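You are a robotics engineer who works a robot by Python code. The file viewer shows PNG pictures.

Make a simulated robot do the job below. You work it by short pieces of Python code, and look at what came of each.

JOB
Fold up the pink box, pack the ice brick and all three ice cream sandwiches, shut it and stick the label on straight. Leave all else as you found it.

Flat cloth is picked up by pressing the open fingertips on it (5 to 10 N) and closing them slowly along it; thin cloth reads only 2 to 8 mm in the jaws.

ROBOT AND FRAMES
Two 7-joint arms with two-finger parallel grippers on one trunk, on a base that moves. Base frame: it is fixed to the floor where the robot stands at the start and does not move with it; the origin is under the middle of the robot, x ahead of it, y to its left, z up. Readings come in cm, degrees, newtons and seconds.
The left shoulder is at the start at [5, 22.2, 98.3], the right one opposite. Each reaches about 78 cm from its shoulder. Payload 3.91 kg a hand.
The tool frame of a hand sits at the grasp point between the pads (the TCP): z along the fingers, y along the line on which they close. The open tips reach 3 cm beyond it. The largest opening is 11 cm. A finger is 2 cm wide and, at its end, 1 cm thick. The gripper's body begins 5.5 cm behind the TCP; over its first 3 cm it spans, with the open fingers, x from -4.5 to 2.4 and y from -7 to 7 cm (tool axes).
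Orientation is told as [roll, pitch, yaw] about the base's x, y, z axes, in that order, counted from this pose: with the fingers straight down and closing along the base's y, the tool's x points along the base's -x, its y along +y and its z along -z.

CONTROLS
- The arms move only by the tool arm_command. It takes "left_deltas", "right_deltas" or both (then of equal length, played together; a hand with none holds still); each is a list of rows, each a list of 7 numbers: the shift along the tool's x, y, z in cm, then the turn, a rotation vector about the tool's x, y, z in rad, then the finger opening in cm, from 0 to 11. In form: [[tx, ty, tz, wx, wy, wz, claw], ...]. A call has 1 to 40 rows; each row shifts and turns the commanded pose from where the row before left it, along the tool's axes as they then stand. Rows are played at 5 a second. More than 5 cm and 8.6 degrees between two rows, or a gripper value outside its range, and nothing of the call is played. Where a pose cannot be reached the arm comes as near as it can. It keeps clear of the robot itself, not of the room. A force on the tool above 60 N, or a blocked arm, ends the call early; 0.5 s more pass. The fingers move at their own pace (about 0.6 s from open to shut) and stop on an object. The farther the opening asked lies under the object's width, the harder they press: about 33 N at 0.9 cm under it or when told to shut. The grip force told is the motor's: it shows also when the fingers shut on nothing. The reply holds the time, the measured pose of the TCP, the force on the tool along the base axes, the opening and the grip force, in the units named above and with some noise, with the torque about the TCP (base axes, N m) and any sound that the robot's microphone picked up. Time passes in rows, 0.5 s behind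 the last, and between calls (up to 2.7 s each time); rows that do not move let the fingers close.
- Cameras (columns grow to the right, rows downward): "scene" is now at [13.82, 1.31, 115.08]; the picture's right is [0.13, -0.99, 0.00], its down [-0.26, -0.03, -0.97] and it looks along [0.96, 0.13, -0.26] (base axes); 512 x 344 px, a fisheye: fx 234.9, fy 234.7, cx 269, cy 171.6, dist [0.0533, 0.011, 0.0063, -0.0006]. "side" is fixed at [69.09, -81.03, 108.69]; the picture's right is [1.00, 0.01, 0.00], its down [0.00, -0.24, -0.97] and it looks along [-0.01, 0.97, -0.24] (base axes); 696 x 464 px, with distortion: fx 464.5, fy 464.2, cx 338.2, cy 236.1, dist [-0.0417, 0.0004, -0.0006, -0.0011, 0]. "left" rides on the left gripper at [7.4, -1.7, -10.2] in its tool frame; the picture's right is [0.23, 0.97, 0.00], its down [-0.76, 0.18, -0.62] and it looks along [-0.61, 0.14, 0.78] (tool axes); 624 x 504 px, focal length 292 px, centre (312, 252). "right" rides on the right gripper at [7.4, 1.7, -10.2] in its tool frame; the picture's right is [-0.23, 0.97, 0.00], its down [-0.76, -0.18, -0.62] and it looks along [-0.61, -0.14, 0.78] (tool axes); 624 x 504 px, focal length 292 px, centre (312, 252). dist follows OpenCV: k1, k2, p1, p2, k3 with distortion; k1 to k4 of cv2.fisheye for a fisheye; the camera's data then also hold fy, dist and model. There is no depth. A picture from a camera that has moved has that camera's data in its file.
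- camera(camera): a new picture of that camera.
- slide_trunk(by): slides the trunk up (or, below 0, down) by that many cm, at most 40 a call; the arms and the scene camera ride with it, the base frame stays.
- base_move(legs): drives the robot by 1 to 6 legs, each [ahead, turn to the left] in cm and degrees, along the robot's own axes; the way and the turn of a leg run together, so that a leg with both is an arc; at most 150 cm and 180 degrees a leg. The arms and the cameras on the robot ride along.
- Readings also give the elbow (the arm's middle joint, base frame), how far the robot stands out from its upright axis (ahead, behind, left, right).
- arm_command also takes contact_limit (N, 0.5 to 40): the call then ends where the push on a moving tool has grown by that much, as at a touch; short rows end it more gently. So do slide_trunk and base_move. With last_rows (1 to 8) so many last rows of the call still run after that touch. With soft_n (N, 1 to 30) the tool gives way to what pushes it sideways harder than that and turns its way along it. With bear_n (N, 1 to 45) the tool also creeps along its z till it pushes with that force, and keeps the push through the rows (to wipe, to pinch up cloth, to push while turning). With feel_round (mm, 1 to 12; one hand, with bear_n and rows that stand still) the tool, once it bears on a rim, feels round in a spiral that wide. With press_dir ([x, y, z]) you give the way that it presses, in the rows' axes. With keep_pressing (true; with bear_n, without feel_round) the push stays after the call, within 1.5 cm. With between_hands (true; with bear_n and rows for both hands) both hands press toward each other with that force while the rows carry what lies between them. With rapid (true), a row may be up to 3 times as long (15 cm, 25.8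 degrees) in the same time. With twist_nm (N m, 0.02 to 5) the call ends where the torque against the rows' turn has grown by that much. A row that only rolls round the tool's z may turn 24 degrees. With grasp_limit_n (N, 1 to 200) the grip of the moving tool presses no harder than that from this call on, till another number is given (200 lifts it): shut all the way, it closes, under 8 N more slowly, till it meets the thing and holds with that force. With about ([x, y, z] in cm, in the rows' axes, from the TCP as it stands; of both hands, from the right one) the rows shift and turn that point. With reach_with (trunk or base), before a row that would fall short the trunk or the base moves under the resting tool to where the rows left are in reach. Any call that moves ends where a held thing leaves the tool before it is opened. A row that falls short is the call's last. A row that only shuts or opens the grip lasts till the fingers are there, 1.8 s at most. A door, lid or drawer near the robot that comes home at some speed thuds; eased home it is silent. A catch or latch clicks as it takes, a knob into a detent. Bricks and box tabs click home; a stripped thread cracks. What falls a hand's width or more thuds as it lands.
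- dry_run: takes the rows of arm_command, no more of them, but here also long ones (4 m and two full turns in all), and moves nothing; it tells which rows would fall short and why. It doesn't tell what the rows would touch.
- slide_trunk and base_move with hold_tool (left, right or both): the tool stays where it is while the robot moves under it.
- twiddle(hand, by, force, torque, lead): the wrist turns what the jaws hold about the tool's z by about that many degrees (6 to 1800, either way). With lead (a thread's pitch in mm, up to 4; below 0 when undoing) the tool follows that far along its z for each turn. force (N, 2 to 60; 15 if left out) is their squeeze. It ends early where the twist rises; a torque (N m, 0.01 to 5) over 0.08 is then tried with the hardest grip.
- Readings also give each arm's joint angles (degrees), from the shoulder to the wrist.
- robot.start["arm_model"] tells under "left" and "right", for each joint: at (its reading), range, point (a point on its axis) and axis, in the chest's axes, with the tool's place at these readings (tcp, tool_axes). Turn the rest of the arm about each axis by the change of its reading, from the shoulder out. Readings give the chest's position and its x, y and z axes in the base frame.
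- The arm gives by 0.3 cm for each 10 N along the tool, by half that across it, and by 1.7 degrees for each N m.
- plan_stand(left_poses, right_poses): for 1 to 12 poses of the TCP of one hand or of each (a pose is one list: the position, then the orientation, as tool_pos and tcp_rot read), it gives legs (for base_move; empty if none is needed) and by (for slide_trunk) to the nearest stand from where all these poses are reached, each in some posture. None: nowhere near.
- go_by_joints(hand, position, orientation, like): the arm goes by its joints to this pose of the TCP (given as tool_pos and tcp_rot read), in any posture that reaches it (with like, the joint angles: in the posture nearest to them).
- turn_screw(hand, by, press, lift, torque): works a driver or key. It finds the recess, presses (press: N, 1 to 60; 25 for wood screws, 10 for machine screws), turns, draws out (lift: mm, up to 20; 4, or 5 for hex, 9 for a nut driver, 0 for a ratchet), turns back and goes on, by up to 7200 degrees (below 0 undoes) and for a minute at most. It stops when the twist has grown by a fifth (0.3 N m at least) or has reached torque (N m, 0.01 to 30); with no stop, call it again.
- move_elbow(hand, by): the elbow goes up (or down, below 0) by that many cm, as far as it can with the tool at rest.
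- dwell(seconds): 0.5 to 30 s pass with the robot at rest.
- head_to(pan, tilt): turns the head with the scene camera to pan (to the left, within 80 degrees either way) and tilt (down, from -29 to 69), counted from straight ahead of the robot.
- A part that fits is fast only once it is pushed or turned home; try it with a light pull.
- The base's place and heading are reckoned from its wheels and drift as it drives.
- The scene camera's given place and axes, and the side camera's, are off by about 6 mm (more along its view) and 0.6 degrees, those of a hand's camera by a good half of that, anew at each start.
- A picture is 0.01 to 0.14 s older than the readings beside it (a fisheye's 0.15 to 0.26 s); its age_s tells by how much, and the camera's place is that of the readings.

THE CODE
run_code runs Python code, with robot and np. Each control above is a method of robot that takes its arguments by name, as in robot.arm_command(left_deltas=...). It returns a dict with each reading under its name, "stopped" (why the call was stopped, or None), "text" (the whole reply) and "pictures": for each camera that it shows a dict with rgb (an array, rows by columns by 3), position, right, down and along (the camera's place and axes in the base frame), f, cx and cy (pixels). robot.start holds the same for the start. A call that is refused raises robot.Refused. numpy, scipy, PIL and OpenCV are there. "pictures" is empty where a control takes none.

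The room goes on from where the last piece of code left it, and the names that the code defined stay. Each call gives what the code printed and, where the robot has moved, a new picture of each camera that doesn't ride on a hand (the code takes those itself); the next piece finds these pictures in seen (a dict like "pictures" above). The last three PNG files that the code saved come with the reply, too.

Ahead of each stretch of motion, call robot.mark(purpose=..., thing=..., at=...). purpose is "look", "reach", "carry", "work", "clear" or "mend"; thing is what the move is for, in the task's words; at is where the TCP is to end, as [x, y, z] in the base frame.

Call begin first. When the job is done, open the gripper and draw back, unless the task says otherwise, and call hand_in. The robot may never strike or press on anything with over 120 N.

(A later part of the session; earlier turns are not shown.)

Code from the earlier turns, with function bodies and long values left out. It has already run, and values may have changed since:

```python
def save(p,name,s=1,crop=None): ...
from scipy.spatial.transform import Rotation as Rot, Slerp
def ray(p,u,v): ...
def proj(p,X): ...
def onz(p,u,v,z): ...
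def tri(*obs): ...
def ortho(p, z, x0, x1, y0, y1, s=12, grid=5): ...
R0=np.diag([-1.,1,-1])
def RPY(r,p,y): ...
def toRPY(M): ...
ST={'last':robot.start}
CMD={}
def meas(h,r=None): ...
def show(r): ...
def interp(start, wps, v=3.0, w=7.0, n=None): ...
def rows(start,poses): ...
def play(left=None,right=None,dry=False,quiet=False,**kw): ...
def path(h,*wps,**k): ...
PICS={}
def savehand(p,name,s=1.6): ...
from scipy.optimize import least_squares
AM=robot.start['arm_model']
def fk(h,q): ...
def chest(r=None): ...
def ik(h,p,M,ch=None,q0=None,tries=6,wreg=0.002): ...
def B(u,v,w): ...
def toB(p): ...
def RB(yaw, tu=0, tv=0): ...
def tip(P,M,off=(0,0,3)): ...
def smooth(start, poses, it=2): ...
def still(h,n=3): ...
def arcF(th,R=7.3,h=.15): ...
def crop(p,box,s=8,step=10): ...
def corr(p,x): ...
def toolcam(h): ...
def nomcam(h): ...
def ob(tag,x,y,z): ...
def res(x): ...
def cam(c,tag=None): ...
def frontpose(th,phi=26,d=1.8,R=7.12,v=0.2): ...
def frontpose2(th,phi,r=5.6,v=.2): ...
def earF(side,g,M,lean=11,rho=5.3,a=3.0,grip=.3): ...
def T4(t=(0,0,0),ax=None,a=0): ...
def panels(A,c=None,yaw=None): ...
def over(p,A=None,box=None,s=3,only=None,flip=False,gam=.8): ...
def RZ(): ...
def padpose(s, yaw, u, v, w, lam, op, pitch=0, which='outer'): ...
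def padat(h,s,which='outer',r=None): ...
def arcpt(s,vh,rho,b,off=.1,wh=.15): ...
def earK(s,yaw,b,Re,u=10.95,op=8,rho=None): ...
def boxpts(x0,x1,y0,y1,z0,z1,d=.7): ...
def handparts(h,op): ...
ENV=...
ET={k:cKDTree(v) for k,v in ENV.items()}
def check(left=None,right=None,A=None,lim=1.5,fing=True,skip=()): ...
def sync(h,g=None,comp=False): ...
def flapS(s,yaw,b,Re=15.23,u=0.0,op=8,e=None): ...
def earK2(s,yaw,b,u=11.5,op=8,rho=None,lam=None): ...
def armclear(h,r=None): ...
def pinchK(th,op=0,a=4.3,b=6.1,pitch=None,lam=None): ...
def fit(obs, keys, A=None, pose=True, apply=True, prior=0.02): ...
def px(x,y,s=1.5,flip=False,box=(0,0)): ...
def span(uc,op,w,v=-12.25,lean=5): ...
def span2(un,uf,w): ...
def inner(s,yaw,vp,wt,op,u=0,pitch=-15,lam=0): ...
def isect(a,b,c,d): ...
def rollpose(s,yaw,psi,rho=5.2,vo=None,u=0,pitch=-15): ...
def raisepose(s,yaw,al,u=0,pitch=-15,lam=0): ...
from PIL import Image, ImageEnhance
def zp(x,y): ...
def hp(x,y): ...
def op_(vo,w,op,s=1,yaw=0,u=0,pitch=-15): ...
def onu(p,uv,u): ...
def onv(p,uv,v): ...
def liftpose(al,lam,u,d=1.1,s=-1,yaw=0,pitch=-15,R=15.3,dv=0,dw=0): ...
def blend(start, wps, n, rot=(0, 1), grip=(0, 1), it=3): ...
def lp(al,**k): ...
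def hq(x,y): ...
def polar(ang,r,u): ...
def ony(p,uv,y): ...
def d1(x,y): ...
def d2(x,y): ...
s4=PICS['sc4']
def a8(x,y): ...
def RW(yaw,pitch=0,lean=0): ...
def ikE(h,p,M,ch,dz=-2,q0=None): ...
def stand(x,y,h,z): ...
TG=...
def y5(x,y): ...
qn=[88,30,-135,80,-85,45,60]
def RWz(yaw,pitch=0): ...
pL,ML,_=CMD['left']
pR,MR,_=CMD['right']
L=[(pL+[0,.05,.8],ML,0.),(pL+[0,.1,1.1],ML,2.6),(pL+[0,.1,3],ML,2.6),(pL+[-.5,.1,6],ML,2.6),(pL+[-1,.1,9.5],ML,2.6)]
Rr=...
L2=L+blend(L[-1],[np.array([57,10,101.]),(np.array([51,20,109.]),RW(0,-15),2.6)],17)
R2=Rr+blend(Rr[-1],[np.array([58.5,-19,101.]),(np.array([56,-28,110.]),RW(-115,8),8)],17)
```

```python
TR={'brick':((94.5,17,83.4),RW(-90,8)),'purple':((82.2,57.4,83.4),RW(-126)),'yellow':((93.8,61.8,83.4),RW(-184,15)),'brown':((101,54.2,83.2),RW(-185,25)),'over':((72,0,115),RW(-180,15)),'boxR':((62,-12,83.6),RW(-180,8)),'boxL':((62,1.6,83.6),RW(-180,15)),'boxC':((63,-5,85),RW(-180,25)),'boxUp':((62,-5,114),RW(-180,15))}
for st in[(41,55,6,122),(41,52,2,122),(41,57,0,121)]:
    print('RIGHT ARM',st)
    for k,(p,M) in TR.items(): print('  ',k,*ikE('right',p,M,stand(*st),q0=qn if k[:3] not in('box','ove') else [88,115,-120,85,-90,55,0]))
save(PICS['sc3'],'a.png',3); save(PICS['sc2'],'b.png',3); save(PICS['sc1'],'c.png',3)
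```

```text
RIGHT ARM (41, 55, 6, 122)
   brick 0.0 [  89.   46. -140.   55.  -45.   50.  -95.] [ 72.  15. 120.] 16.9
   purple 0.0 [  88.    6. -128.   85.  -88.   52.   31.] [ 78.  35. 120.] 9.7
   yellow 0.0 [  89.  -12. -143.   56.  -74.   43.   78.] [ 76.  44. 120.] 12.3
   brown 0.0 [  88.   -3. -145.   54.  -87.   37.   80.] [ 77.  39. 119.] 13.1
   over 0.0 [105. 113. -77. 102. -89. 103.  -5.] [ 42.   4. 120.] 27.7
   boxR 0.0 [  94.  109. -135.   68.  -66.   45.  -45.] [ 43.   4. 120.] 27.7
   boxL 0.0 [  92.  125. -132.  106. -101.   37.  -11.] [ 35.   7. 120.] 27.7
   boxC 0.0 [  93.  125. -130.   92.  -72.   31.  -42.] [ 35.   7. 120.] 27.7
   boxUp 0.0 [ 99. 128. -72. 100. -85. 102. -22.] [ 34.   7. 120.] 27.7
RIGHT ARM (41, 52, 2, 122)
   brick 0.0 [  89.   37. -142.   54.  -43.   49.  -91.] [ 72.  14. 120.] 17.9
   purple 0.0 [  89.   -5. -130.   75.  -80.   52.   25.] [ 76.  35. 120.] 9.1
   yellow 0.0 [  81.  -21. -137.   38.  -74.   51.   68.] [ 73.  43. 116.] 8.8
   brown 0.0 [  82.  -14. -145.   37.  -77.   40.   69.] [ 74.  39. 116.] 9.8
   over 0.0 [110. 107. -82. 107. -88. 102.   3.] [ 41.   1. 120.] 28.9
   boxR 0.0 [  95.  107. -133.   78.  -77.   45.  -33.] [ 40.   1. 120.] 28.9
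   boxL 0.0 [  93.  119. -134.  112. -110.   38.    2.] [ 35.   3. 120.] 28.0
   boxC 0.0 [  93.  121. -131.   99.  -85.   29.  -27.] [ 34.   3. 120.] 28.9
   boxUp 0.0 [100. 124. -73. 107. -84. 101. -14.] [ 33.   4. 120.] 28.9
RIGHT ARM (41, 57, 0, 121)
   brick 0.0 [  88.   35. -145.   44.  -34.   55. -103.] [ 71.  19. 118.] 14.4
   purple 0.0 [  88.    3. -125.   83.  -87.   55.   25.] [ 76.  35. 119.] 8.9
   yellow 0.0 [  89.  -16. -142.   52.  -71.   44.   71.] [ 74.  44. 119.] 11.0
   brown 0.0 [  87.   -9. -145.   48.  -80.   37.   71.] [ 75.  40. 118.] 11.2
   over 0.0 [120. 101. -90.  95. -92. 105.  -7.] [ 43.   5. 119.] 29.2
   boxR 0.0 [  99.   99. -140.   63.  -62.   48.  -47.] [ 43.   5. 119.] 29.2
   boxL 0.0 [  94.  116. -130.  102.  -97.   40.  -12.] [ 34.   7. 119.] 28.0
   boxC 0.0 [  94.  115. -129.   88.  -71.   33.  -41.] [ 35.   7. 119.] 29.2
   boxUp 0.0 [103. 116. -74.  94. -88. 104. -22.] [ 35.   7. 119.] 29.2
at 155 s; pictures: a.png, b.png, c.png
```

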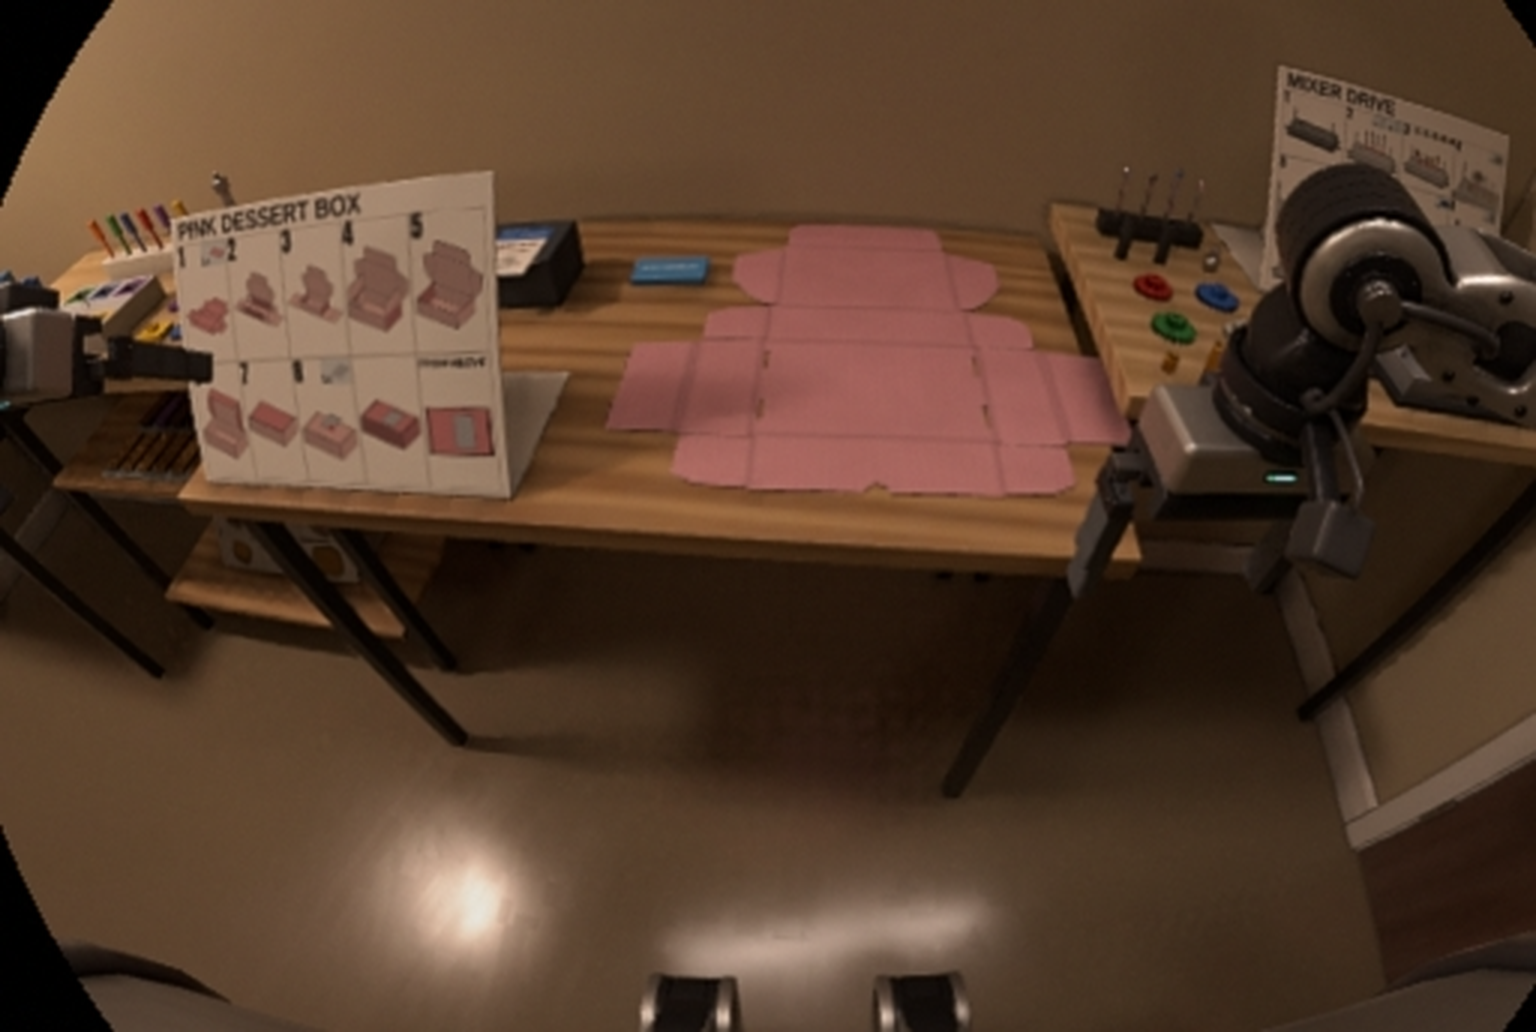

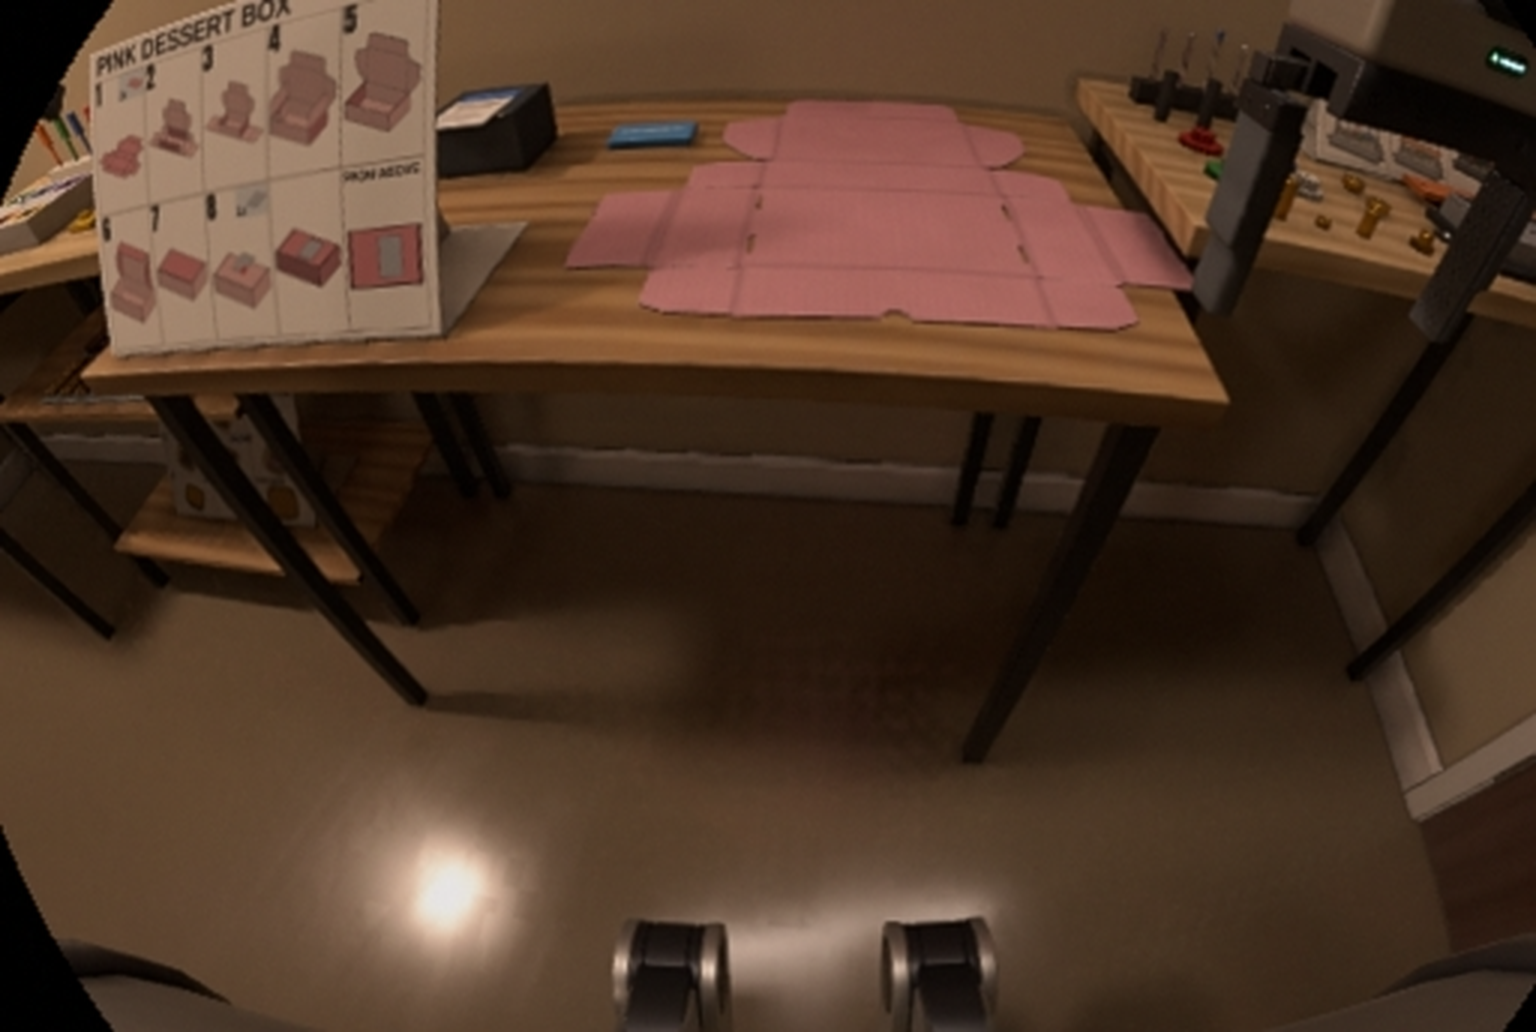

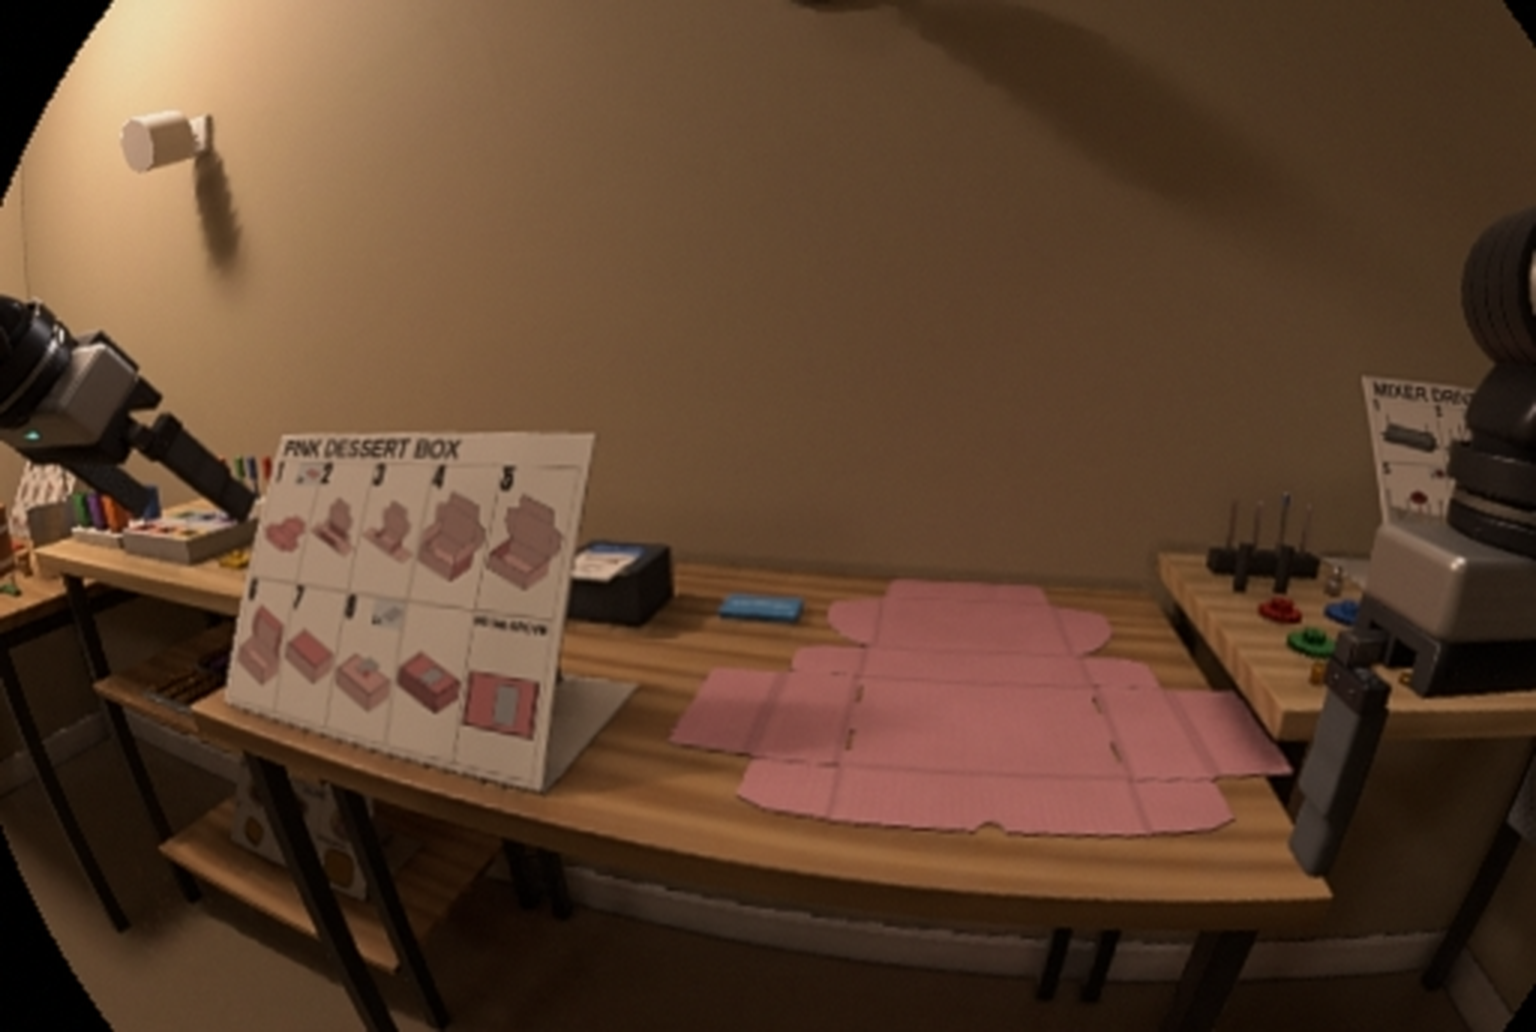

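```python
L2=L+blend(L[-1],[np.array([58,11,99.]),(np.array([55.5,21,104.]),RW(0,-15),2.6)],15)
R2=Rr+blend(Rr[-1],[np.array([59,-20,101.]),(np.array([55.5,-31,111.]),RW(-98,8),8.5)],15)
check(left=L2[3:],right=R2[3:],fing=False)
d=play(left=L2,right=R2,dry=True)
if 'every row' in d['text']:
    robot.mark(purpose='clear',thing='pink box: let go of the folded side walls',at=[55.5,-31,111])
    r=play(left=L2,right=R2)
    ps=cam('scene','S62'); save(ps,'s.png',6,(170,60,370,260))
```

```text
near: {}
every row is in reach
t=159.7 stop=None
 L pos [55.47, 20.98, 103.97] rot [0.0, -14.8, -0.1] F [-0.2, -0.3, 0.4] w 2.58 gf 0.1
 R pos [55.4, -30.87, 110.97] rot [0.2, 7.7, -98.2] F [0.0, -0.1, 0.0] w 8.50 gf 0.0
  >left joints allow a turn about the tool's z of: [50.0, -280.0]
  >right joints allow a turn about the tool's z of: [200.0, -140.0]
  >stops so far: 1, the hardest at 72 N
at 160 s; pictures: scene, side, s.png
```

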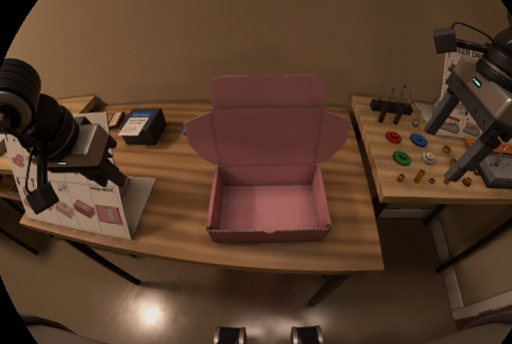

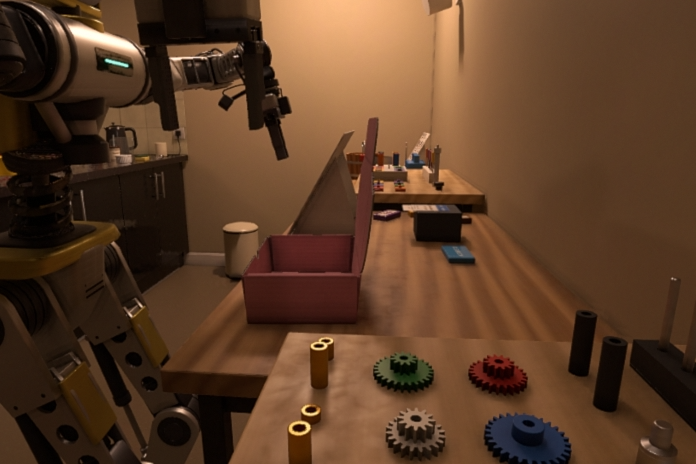

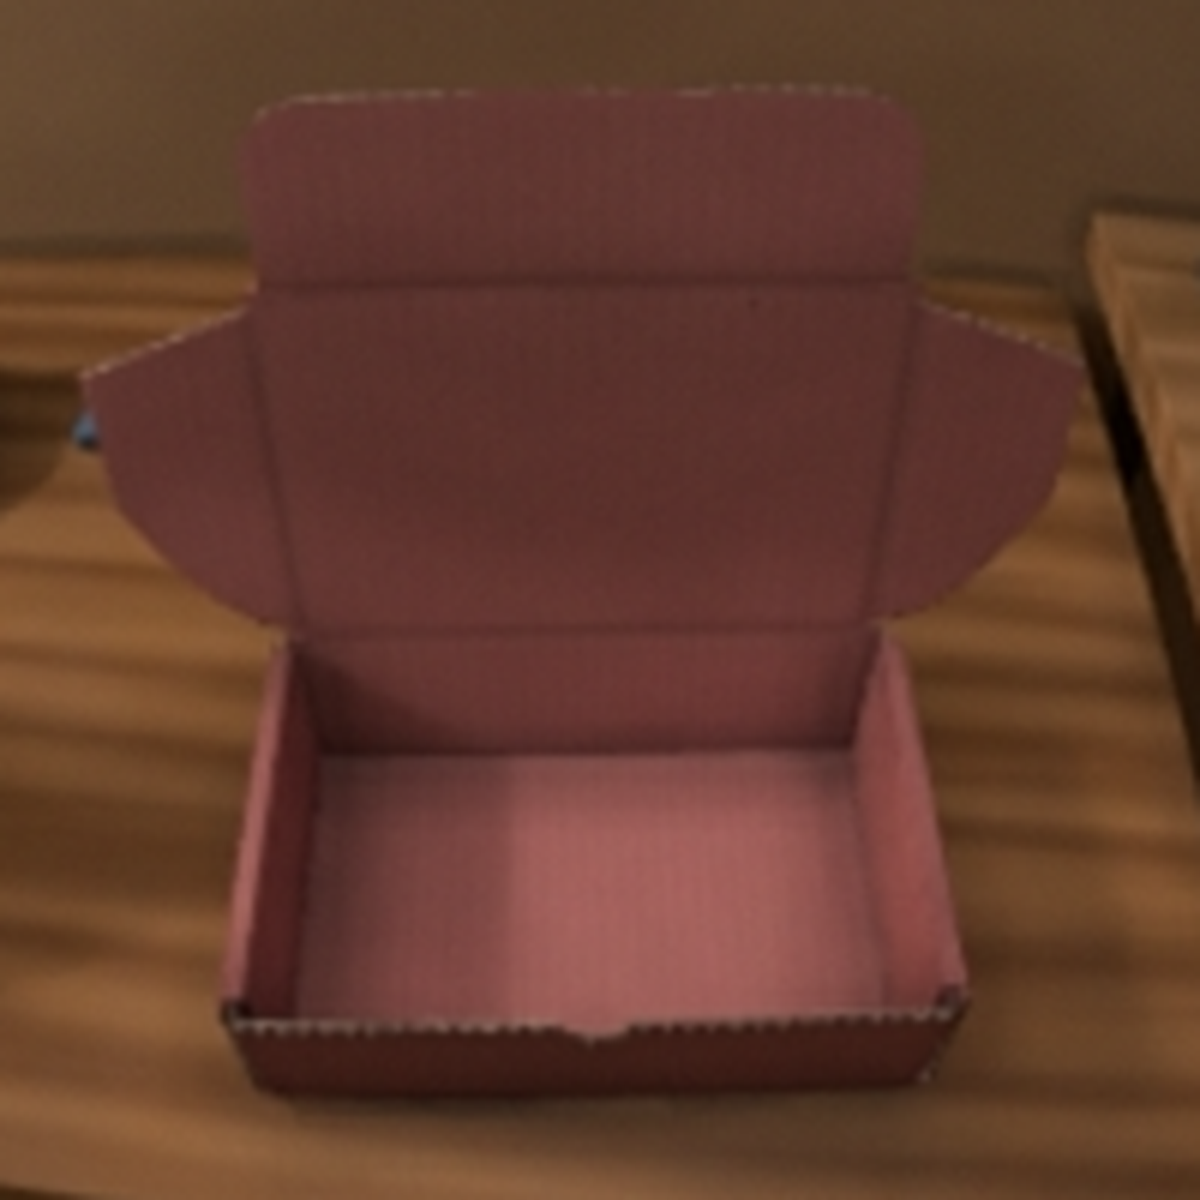

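```python
PICS['D62']=cam('side'); PICS['R62']=cam('right'); PICS['L62']=cam('left')
def after(r):
    ST['last']=r
    for h in('left','right'): sync(h)
    show(r); print([l for l in r['text'].split('\n') if l.startswith(('robot x','chest pos','trunk','stands'))])
def simlegs(x,y,h,legs):
    for s,t in legs:
        n=50
        for i in range(n):
            h+=t/n/2;x+=s/n*np.cos(np.radians(h));y+=s/n*np.sin(np.radians(h));h+=t/n/2
    return np.round([x,y,h],1)
x0,y0,h0=ST['last']['robot x, y, heading'];print(x0,y0,h0,ST['last']['chest position'])
legs=[[0,87],[45.5,0],[19.3,-78.8],[4,0]]
print(simlegs(x0,y0,h0,legs))
robot.mark(purpose='reach',thing='ice brick (drive to where it, the sandwiches and the box are in reach)',at=[77,34,115])
r=robot.slide_trunk(by=4);after(r)
r=robot.base_move(legs=legs);after(r)
```

```text
22.43 -5.12 -0.2 [22.57, -4.85, 118.05]
[41. 54.  8.]
t=160.8 stop=None
 L pos [55.54, 20.91, 107.94] rot [0.0, -14.7, 0.0] F [-0.4, 0.4, -0.1] w 2.58 gf 0.0
 R pos [55.46, -30.84, 115.05] rot [0.3, 7.6, -98.0] F [-0.2, -0.3, 0.2] w 8.50 gf 0.0
  >stops so far: 1, the hardest at 72 N
['trunk travel left (down, up): [-46.1, 2.1]', 'robot x, y, heading: [22.43, -5.12, -0.2]', 'stands out: [38.9, 29.3, 57.0, 56.2]', 'chest position: [22.65, -4.76, 121.94]']
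t=174.3 stop=stopped in leg 3: the robot was blocked (the scanner: something stands in the base's way); the commanded pose is now the measured one
 L pos [50.59, 90.47, 107.93] rot [-0.1, -14.8, 26.7] F [-0.6, 0.3, 1.1] w 2.58 gf 0.1
 R pos [73.9, 44.31, 115.04] rot [0.1, 7.7, -71.2] F [0.1, 0.4, 0.6] w 8.50 gf 0.0
  >stops so far: 2, the hardest at 72 N
  >stopped in leg 3: the robot was blocked (the scanner: something stands in the base's way); the commanded pose is now the measured one
['trunk travel left (down, up): [-46.2, 2.1]', 'robot x, y, heading: [32.81, 52.83, 26.6]', 'stands out: [38.9, 29.3, 57.0, 56.2]', 'chest position: [32.91, 52.67, 121.96]']
at 174 s; pictures: scene, side
```

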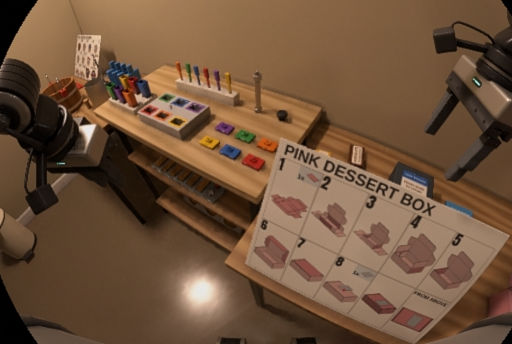

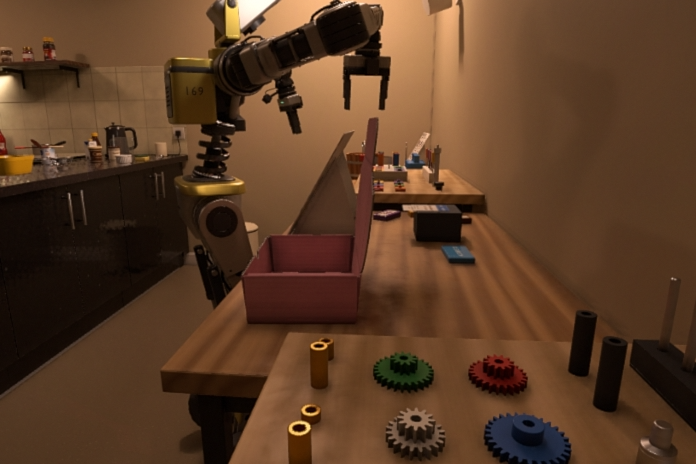

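```python
PICS['S63']=cam('scene')
robot.mark(purpose='look',thing='ice brick, sandwiches and pink box',at=ST['last']['right_tool_pos'])
r=robot.head_to(pan=-45,tilt=50);after(r)
ps=cam('scene','S64'); save(ps,'s.png',3); save(PICS['S63'],'s2.png',3); save(cam('side','D64'),'d.png',4,(140,150,320,464))
```

```text
t=175.8 stop=None
 L pos [50.59, 90.47, 107.93] rot [-0.1, -14.8, 26.7] F [-0.4, -0.2, 0.3] w 2.58 gf 0.0
 R pos [73.9, 44.31, 115.04] rot [0.1, 7.7, -71.2] F [-0.5, 0.0, 0.1] w 8.50 gf 0.0
  >stops so far: 2, the hardest at 72 N
['trunk travel left (down, up): [-46.2, 2.1]', 'robot x, y, heading: [32.81, 52.83, 26.6]', 'stands out: [38.9, 29.3, 57.0, 56.2]', 'chest position: [32.91, 52.67, 121.96]']
at 176 s; pictures: scene, side, s.png, s2.png, d.png
```

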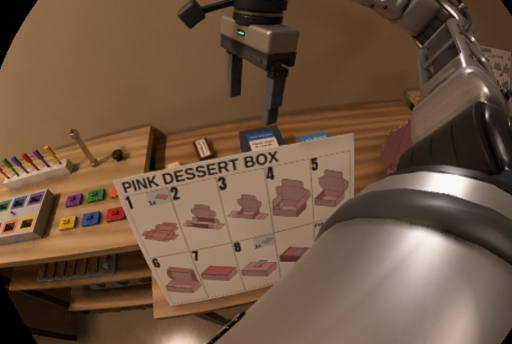

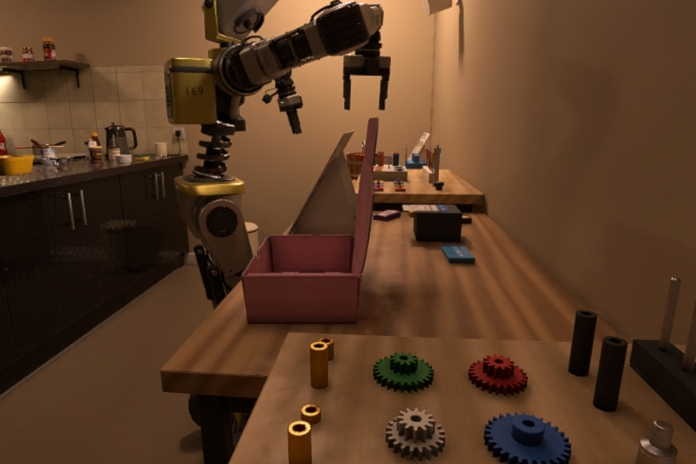

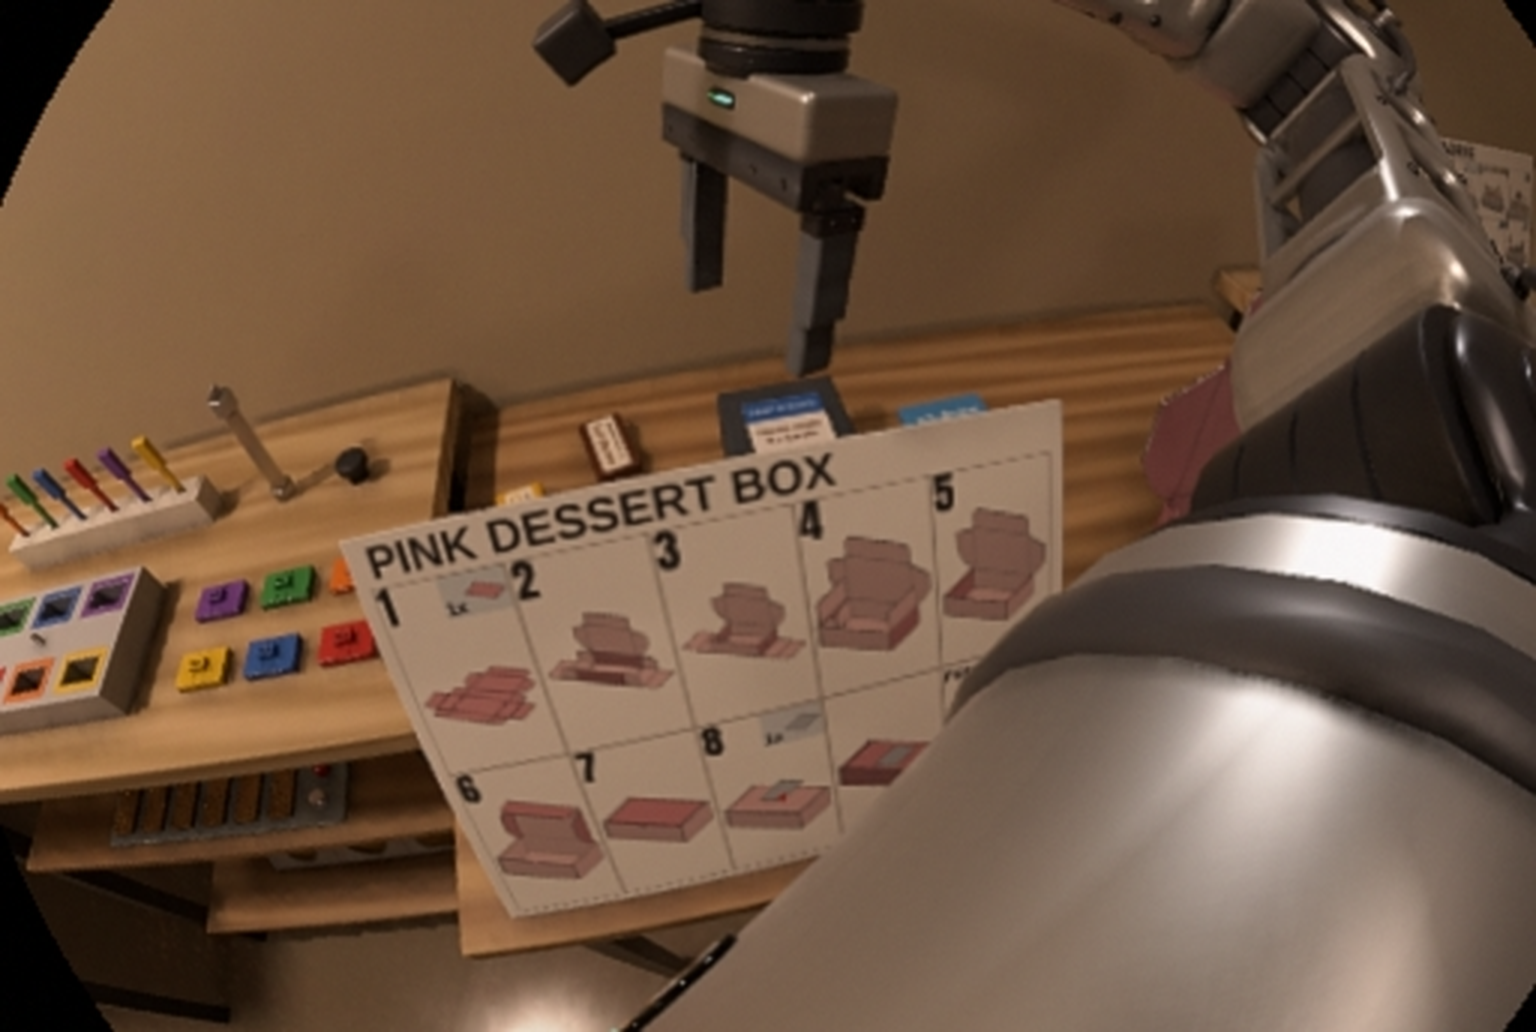

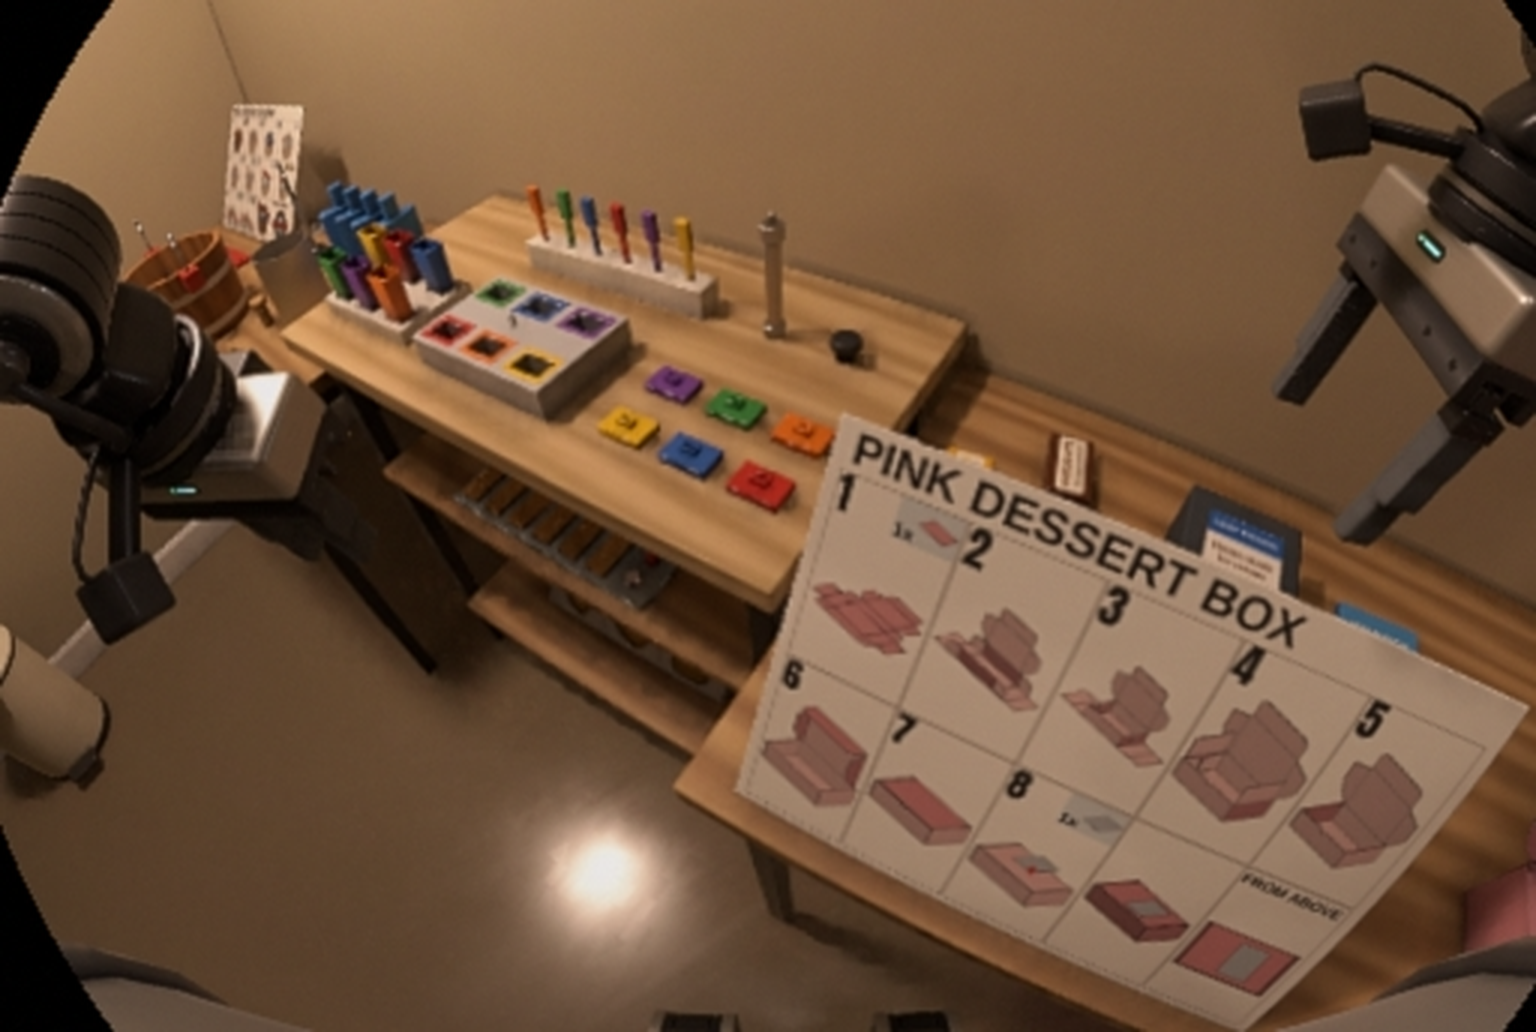

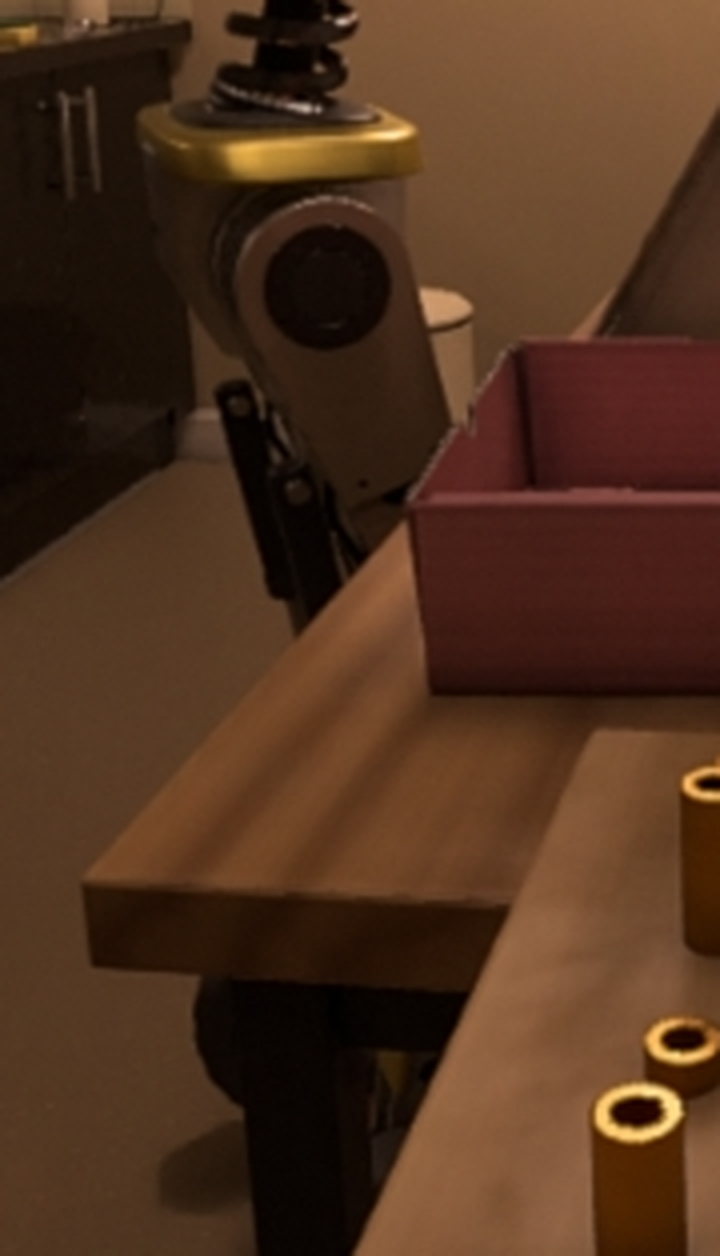

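```python
pr=cam('right','R64'); savehand(pr,'r.png',2)
def s3(x,y): return px(x,y,3)
S63=PICS['S63'];S64=PICS['S64']
print('leg foot',onz(S63,*s3(783,918),0).round(1),'old',onz(PICS['sc3'],*s3(460,745),0).round(1))
print('table corner',onz(S63,*s3(675,787),80).round(1),onz(S64,*s3(462,955),80).round(1),'old',onz(PICS['sc3'],*s3(182,492),80).round(1))
print('card BL',onz(S63,*s3(738,790),80).round(1),onz(S64,*s3(513,917),80).round(1),'old',onz(PICS['sc3'],*s3(210,482),80).round(1))
print('card TR',onz(S63,*s3(1528,710),106.6).round(1),onz(S64,*s3(1060,400),106.6).round(1),'old',onz(PICS['sc3'],*s3(492,171),106.6).round(1))
print('card TL',onz(S63,*s3(843,413),106.6).round(1),onz(S64,*s3(340,541),106.6).round(1),'old',onz(PICS['sc3'],*s3(172,216),106.6).round(1))
print('brown',[onz(S64,*s3(*q),82).round(1).tolist() for q in[(579,421),(614,413),(638,463),(600,474)]])
print('nb',[onz(S63,*s3(*q),86).round(1).tolist() for q in[(770,590),(968,320),(283,335)]])
print('wrench top',tri((S63,*s3(772,215)),(PICS['sc3'],*s3(220,178))))
```

```text
leg foot [58.1 70.3  0. ] old [59.4 70.5  0. ]
table corner [54.4 74.9 80. ] [54.7 75.  80. ] old [56.5 74.5 80. ]
card BL [56.6 70.5 80. ] [56.7 70.5 80. ] old [58.  70.6 80. ]
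card TR [ 68.5  27.7 106.6] [ 69.   27.6 106.6] old [ 69.4  27.4 106.6]
card TL [ 71.2  69.5 106.6] [ 71.5  69.4 106.6] old [ 73.3  69.6 106.6]
brown [[105.9, 58.1, 82.0], [105.8, 54.0, 82.0], [97.1, 52.6, 82.0], [96.8, 56.7, 82.0]]
nb [[70.7, 74.9, 86.0], [115.0, 72.1, 86.0], [76.0, 157.8, 86.0]]
wrench top (array([106.33,  93.23,  98.9 ]), [0.42, 0.42])
at 176 s; pictures: r.png
```

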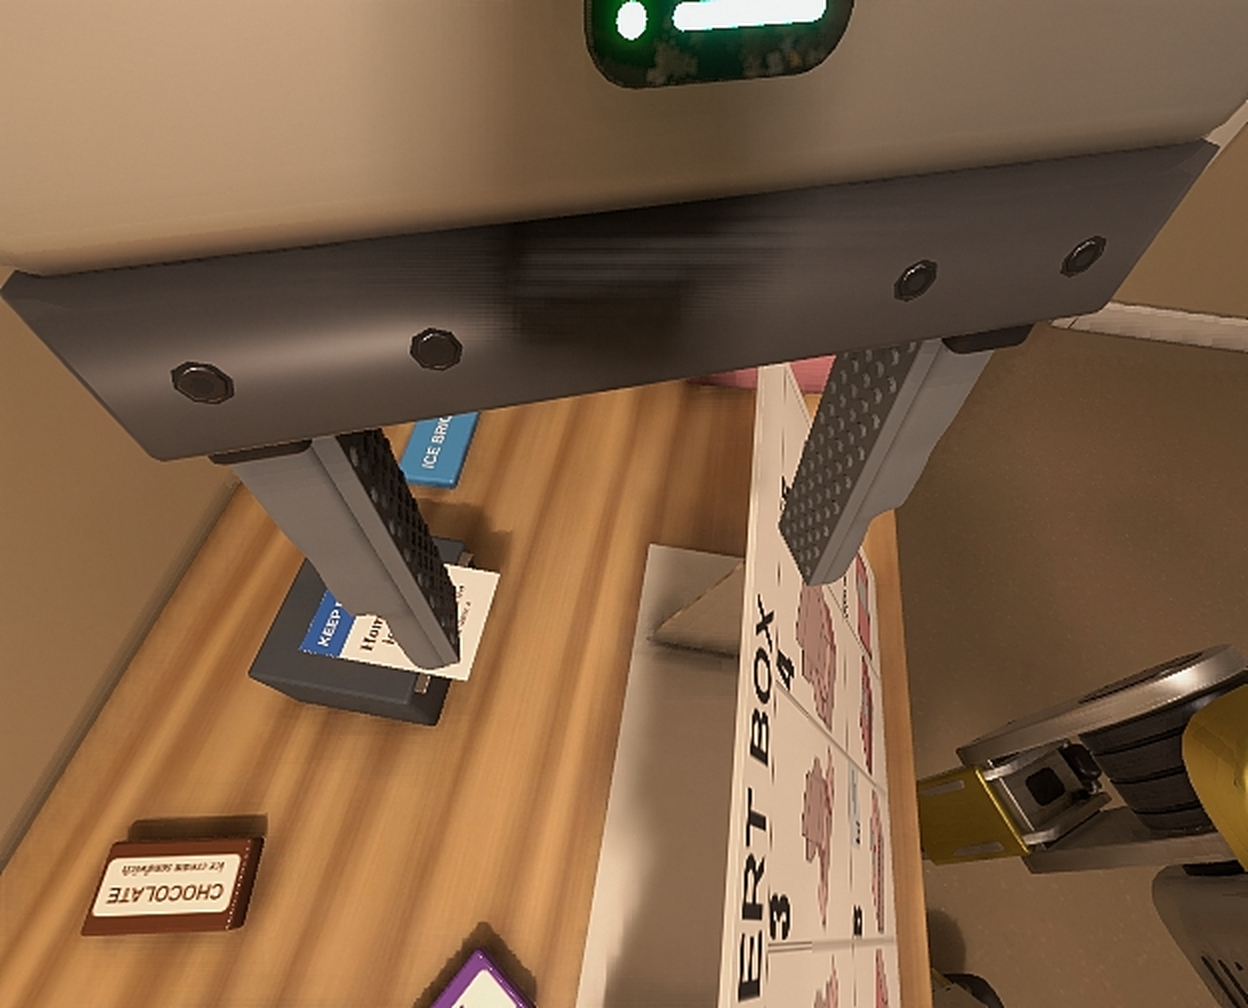

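```python
R64=PICS['R64']
def g(pic,pts,z,f=None): return np.array([onz(pic,*(f or hp)(*q),z) for q in pts]).round(1)
print('brown',g(R64,[(108,843),(250,838),(226,930),(82,934)],82).tolist(),'bottom',g(R64,[(268,836),(243,928)],80).tolist())
print('brick',g(R64,[(404,480),(453,485),(478,412)],81.7).tolist())
print('purple',g(R64,[(478,950),(430,1005),(530,1005)],82).tolist())
print('label',g(R64,[(501,574),(468,680),(302,652),(327,590)],87.6).tolist())
print('card top',g(R64,[(758,370),(725,1000)],106.6).tolist(),'plate',g(R64,[(650,545),(578,1000),(648,640)],80.2).tolist())
TR={'brick':((93.7,17.5,83.4),RW(-94,8)),'purple':((81.5,57.4,83.4),RW(-126)),'yellow':((93,61.8,83.4),RW(-184,20)),'brown':((100.5,55,83.2),RW(-185,28)),'over':((72,0,115),RW(-180,15)),'boxR':((61,-12,83.6),RW(-180,8)),'boxL':((62,1.6,83.6),RW(-180,20)),'boxC':((63,-5,85),RW(-180,28)),'boxUp':((62,-5,112),RW(-180,15))}
for st in[(32.9,52.7,26.6,122),(32.9,52.7,21,122),(35.5,49.5,20,122)]:
    print('RIGHT ARM',st)
    for k,(p,M) in TR.items(): print('  ',k,*ikE('right',p,M,stand(*st),q0=qn if k[:3] not in('box','ove') else [88,115,-120,85,-90,55,0]))
print(ST['last']['right_joint angles'],ST['last']['right_elbow'])
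```

```text
brown [[105.9, 53.1, 82.0], [97.1, 52.0, 82.0], [96.4, 56.7, 82.0], [104.9, 57.8, 82.0]] bottom [[97.0, 51.8, 80.0], [96.5, 56.8, 80.0]]
brick [[95.5, 23.8, 81.7], [91.0, 23.8, 81.7], [90.7, 15.3, 81.7]]
purple [[81.1, 56.2, 82.0], [83.3, 58.9, 82.0], [77.6, 58.3, 82.0]]
label [[83.4, 34.4, 87.6], [84.0, 41.9, 87.6], [95.2, 41.2, 87.6], [95.2, 36.8, 87.6]]
card top [[69.2, 31.4, 106.6], [70.4, 53.3, 106.6]] plate [[73.0, 27.1, 80.2], [74.9, 58.1, 80.2], [72.5, 35.6, 80.2]]
RIGHT ARM (32.9, 52.7, 26.6, 122)
   brick 0.0 [  88.   67. -141.   53.  -41.   50.  -94.] [ 71.  17. 120.] 16.3
   purple 0.0 [  88.   30. -127.   87.  -89.   52.   30.] [ 77.  35. 120.] 8.9
   yellow 0.0 [  89.   14. -138.   63.  -92.   44.   90.] [ 76.  43. 120.] 11.1
   brown 0.0 [  88.   18. -145.   56.  -94.   35.   86.] [ 77.  41. 119.] 12.6
   over 0.0 [ 99. 130. -69.  97. -90. 103.  -8.] [ 42.   6. 120.] 28.6
   boxR 0.0 [  92.  126. -136.   62.  -59.   45.  -51.] [ 44.   6. 120.] 28.6
   boxL 0.0 [  91.  145. -132.  102.  -93.   31.  -19.] [ 35.   8. 120.] 28.4
   boxC 0.0 [  92.  143. -130.   87.  -60.   29.  -52.] [ 36.   8. 120.] 28.6
   boxUp 0.0 [105. 145. -70.  96. -93. 105. -24.] [ 35.   8. 117.] 28.6
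RIGHT ARM (32.9, 52.7, 21, 122)
   brick 0.0 [  87.   56. -145.   47.  -34.   51.  -96.] [ 71.  18. 120.] 15.5
   purple 0.0 [  88.   21. -128.   80.  -84.   52.   25.] [ 75.  35. 120.] 8.3
   yellow 0.0 [  89.    2. -145.   54.  -78.   41.   81.] [ 73.  44. 120.] 9.8
   brown 0.0 [  85.    9. -145.   45.  -84.   36.   76.] [ 74.  41. 118.] 10.3
   over 0.0 [101. 122. -72.  98. -91. 103.  -5.] [ 42.   4. 120.] 30.1
   boxR 0.0 [  92.  120. -135.   66.  -63.   45.  -45.] [ 42.   4. 120.] 30.1
   boxL 0.0 [  92.  137. -132.  103.  -98.   31.  -11.] [ 34.   6. 120.] 28.4
   boxC 0.0 [  92.  136. -131.   89.  -66.   27.  -45.] [ 35.   6. 120.] 30.1
   boxUp 0.0 [ 97. 140. -74.  98. -87.  97. -20.] [ 33.   7. 120.] 30.1
RIGHT ARM (35.5, 49.5, 20, 122)
   brick 0.0 [  88.   61. -133.   62.  -56.   48.  -80.] [ 71.  12. 120.] 18.8
   purple 0.0 [  88.   14. -128.   80.  -84.   52.   30.] [ 77.  35. 120.] 8.9
   yellow 0.0 [  88.   -4. -145.   52.  -78.   43.   85.] [ 75.  43. 120.] 10.3
   brown 0.0 [  85.    4. -145.   47.  -87.   38.   83.] [ 76.  40. 118.] 11.4
   over 0.0 [100. 126. -71. 108. -87. 102.   2.] [ 42.   1. 120.] 28.1
   boxR 0.0 [  92.  128. -130.   79.  -77.   45.  -35.] [ 40.   2. 120.] 28.1
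   boxL 0.0 [  77.  131. -134.  112.   69.  -17. -170.] [ 39.   2. 125.] 28.1
   boxC 0.0 [  92.  141. -131.   99.  -79.   26.  -35.] [ 34.   4. 120.] 28.1
   boxUp 0.0 [ 99. 145. -73. 108. -86.  99. -16.] [ 32.   5. 119.] 28.1
[112.4, 72.3, -89.0, 124.8, -68.0, 97.2, -26.8] [68.62, 14.62, 126.13]
at 176 s; pictures: none, as the robot has not moved
```

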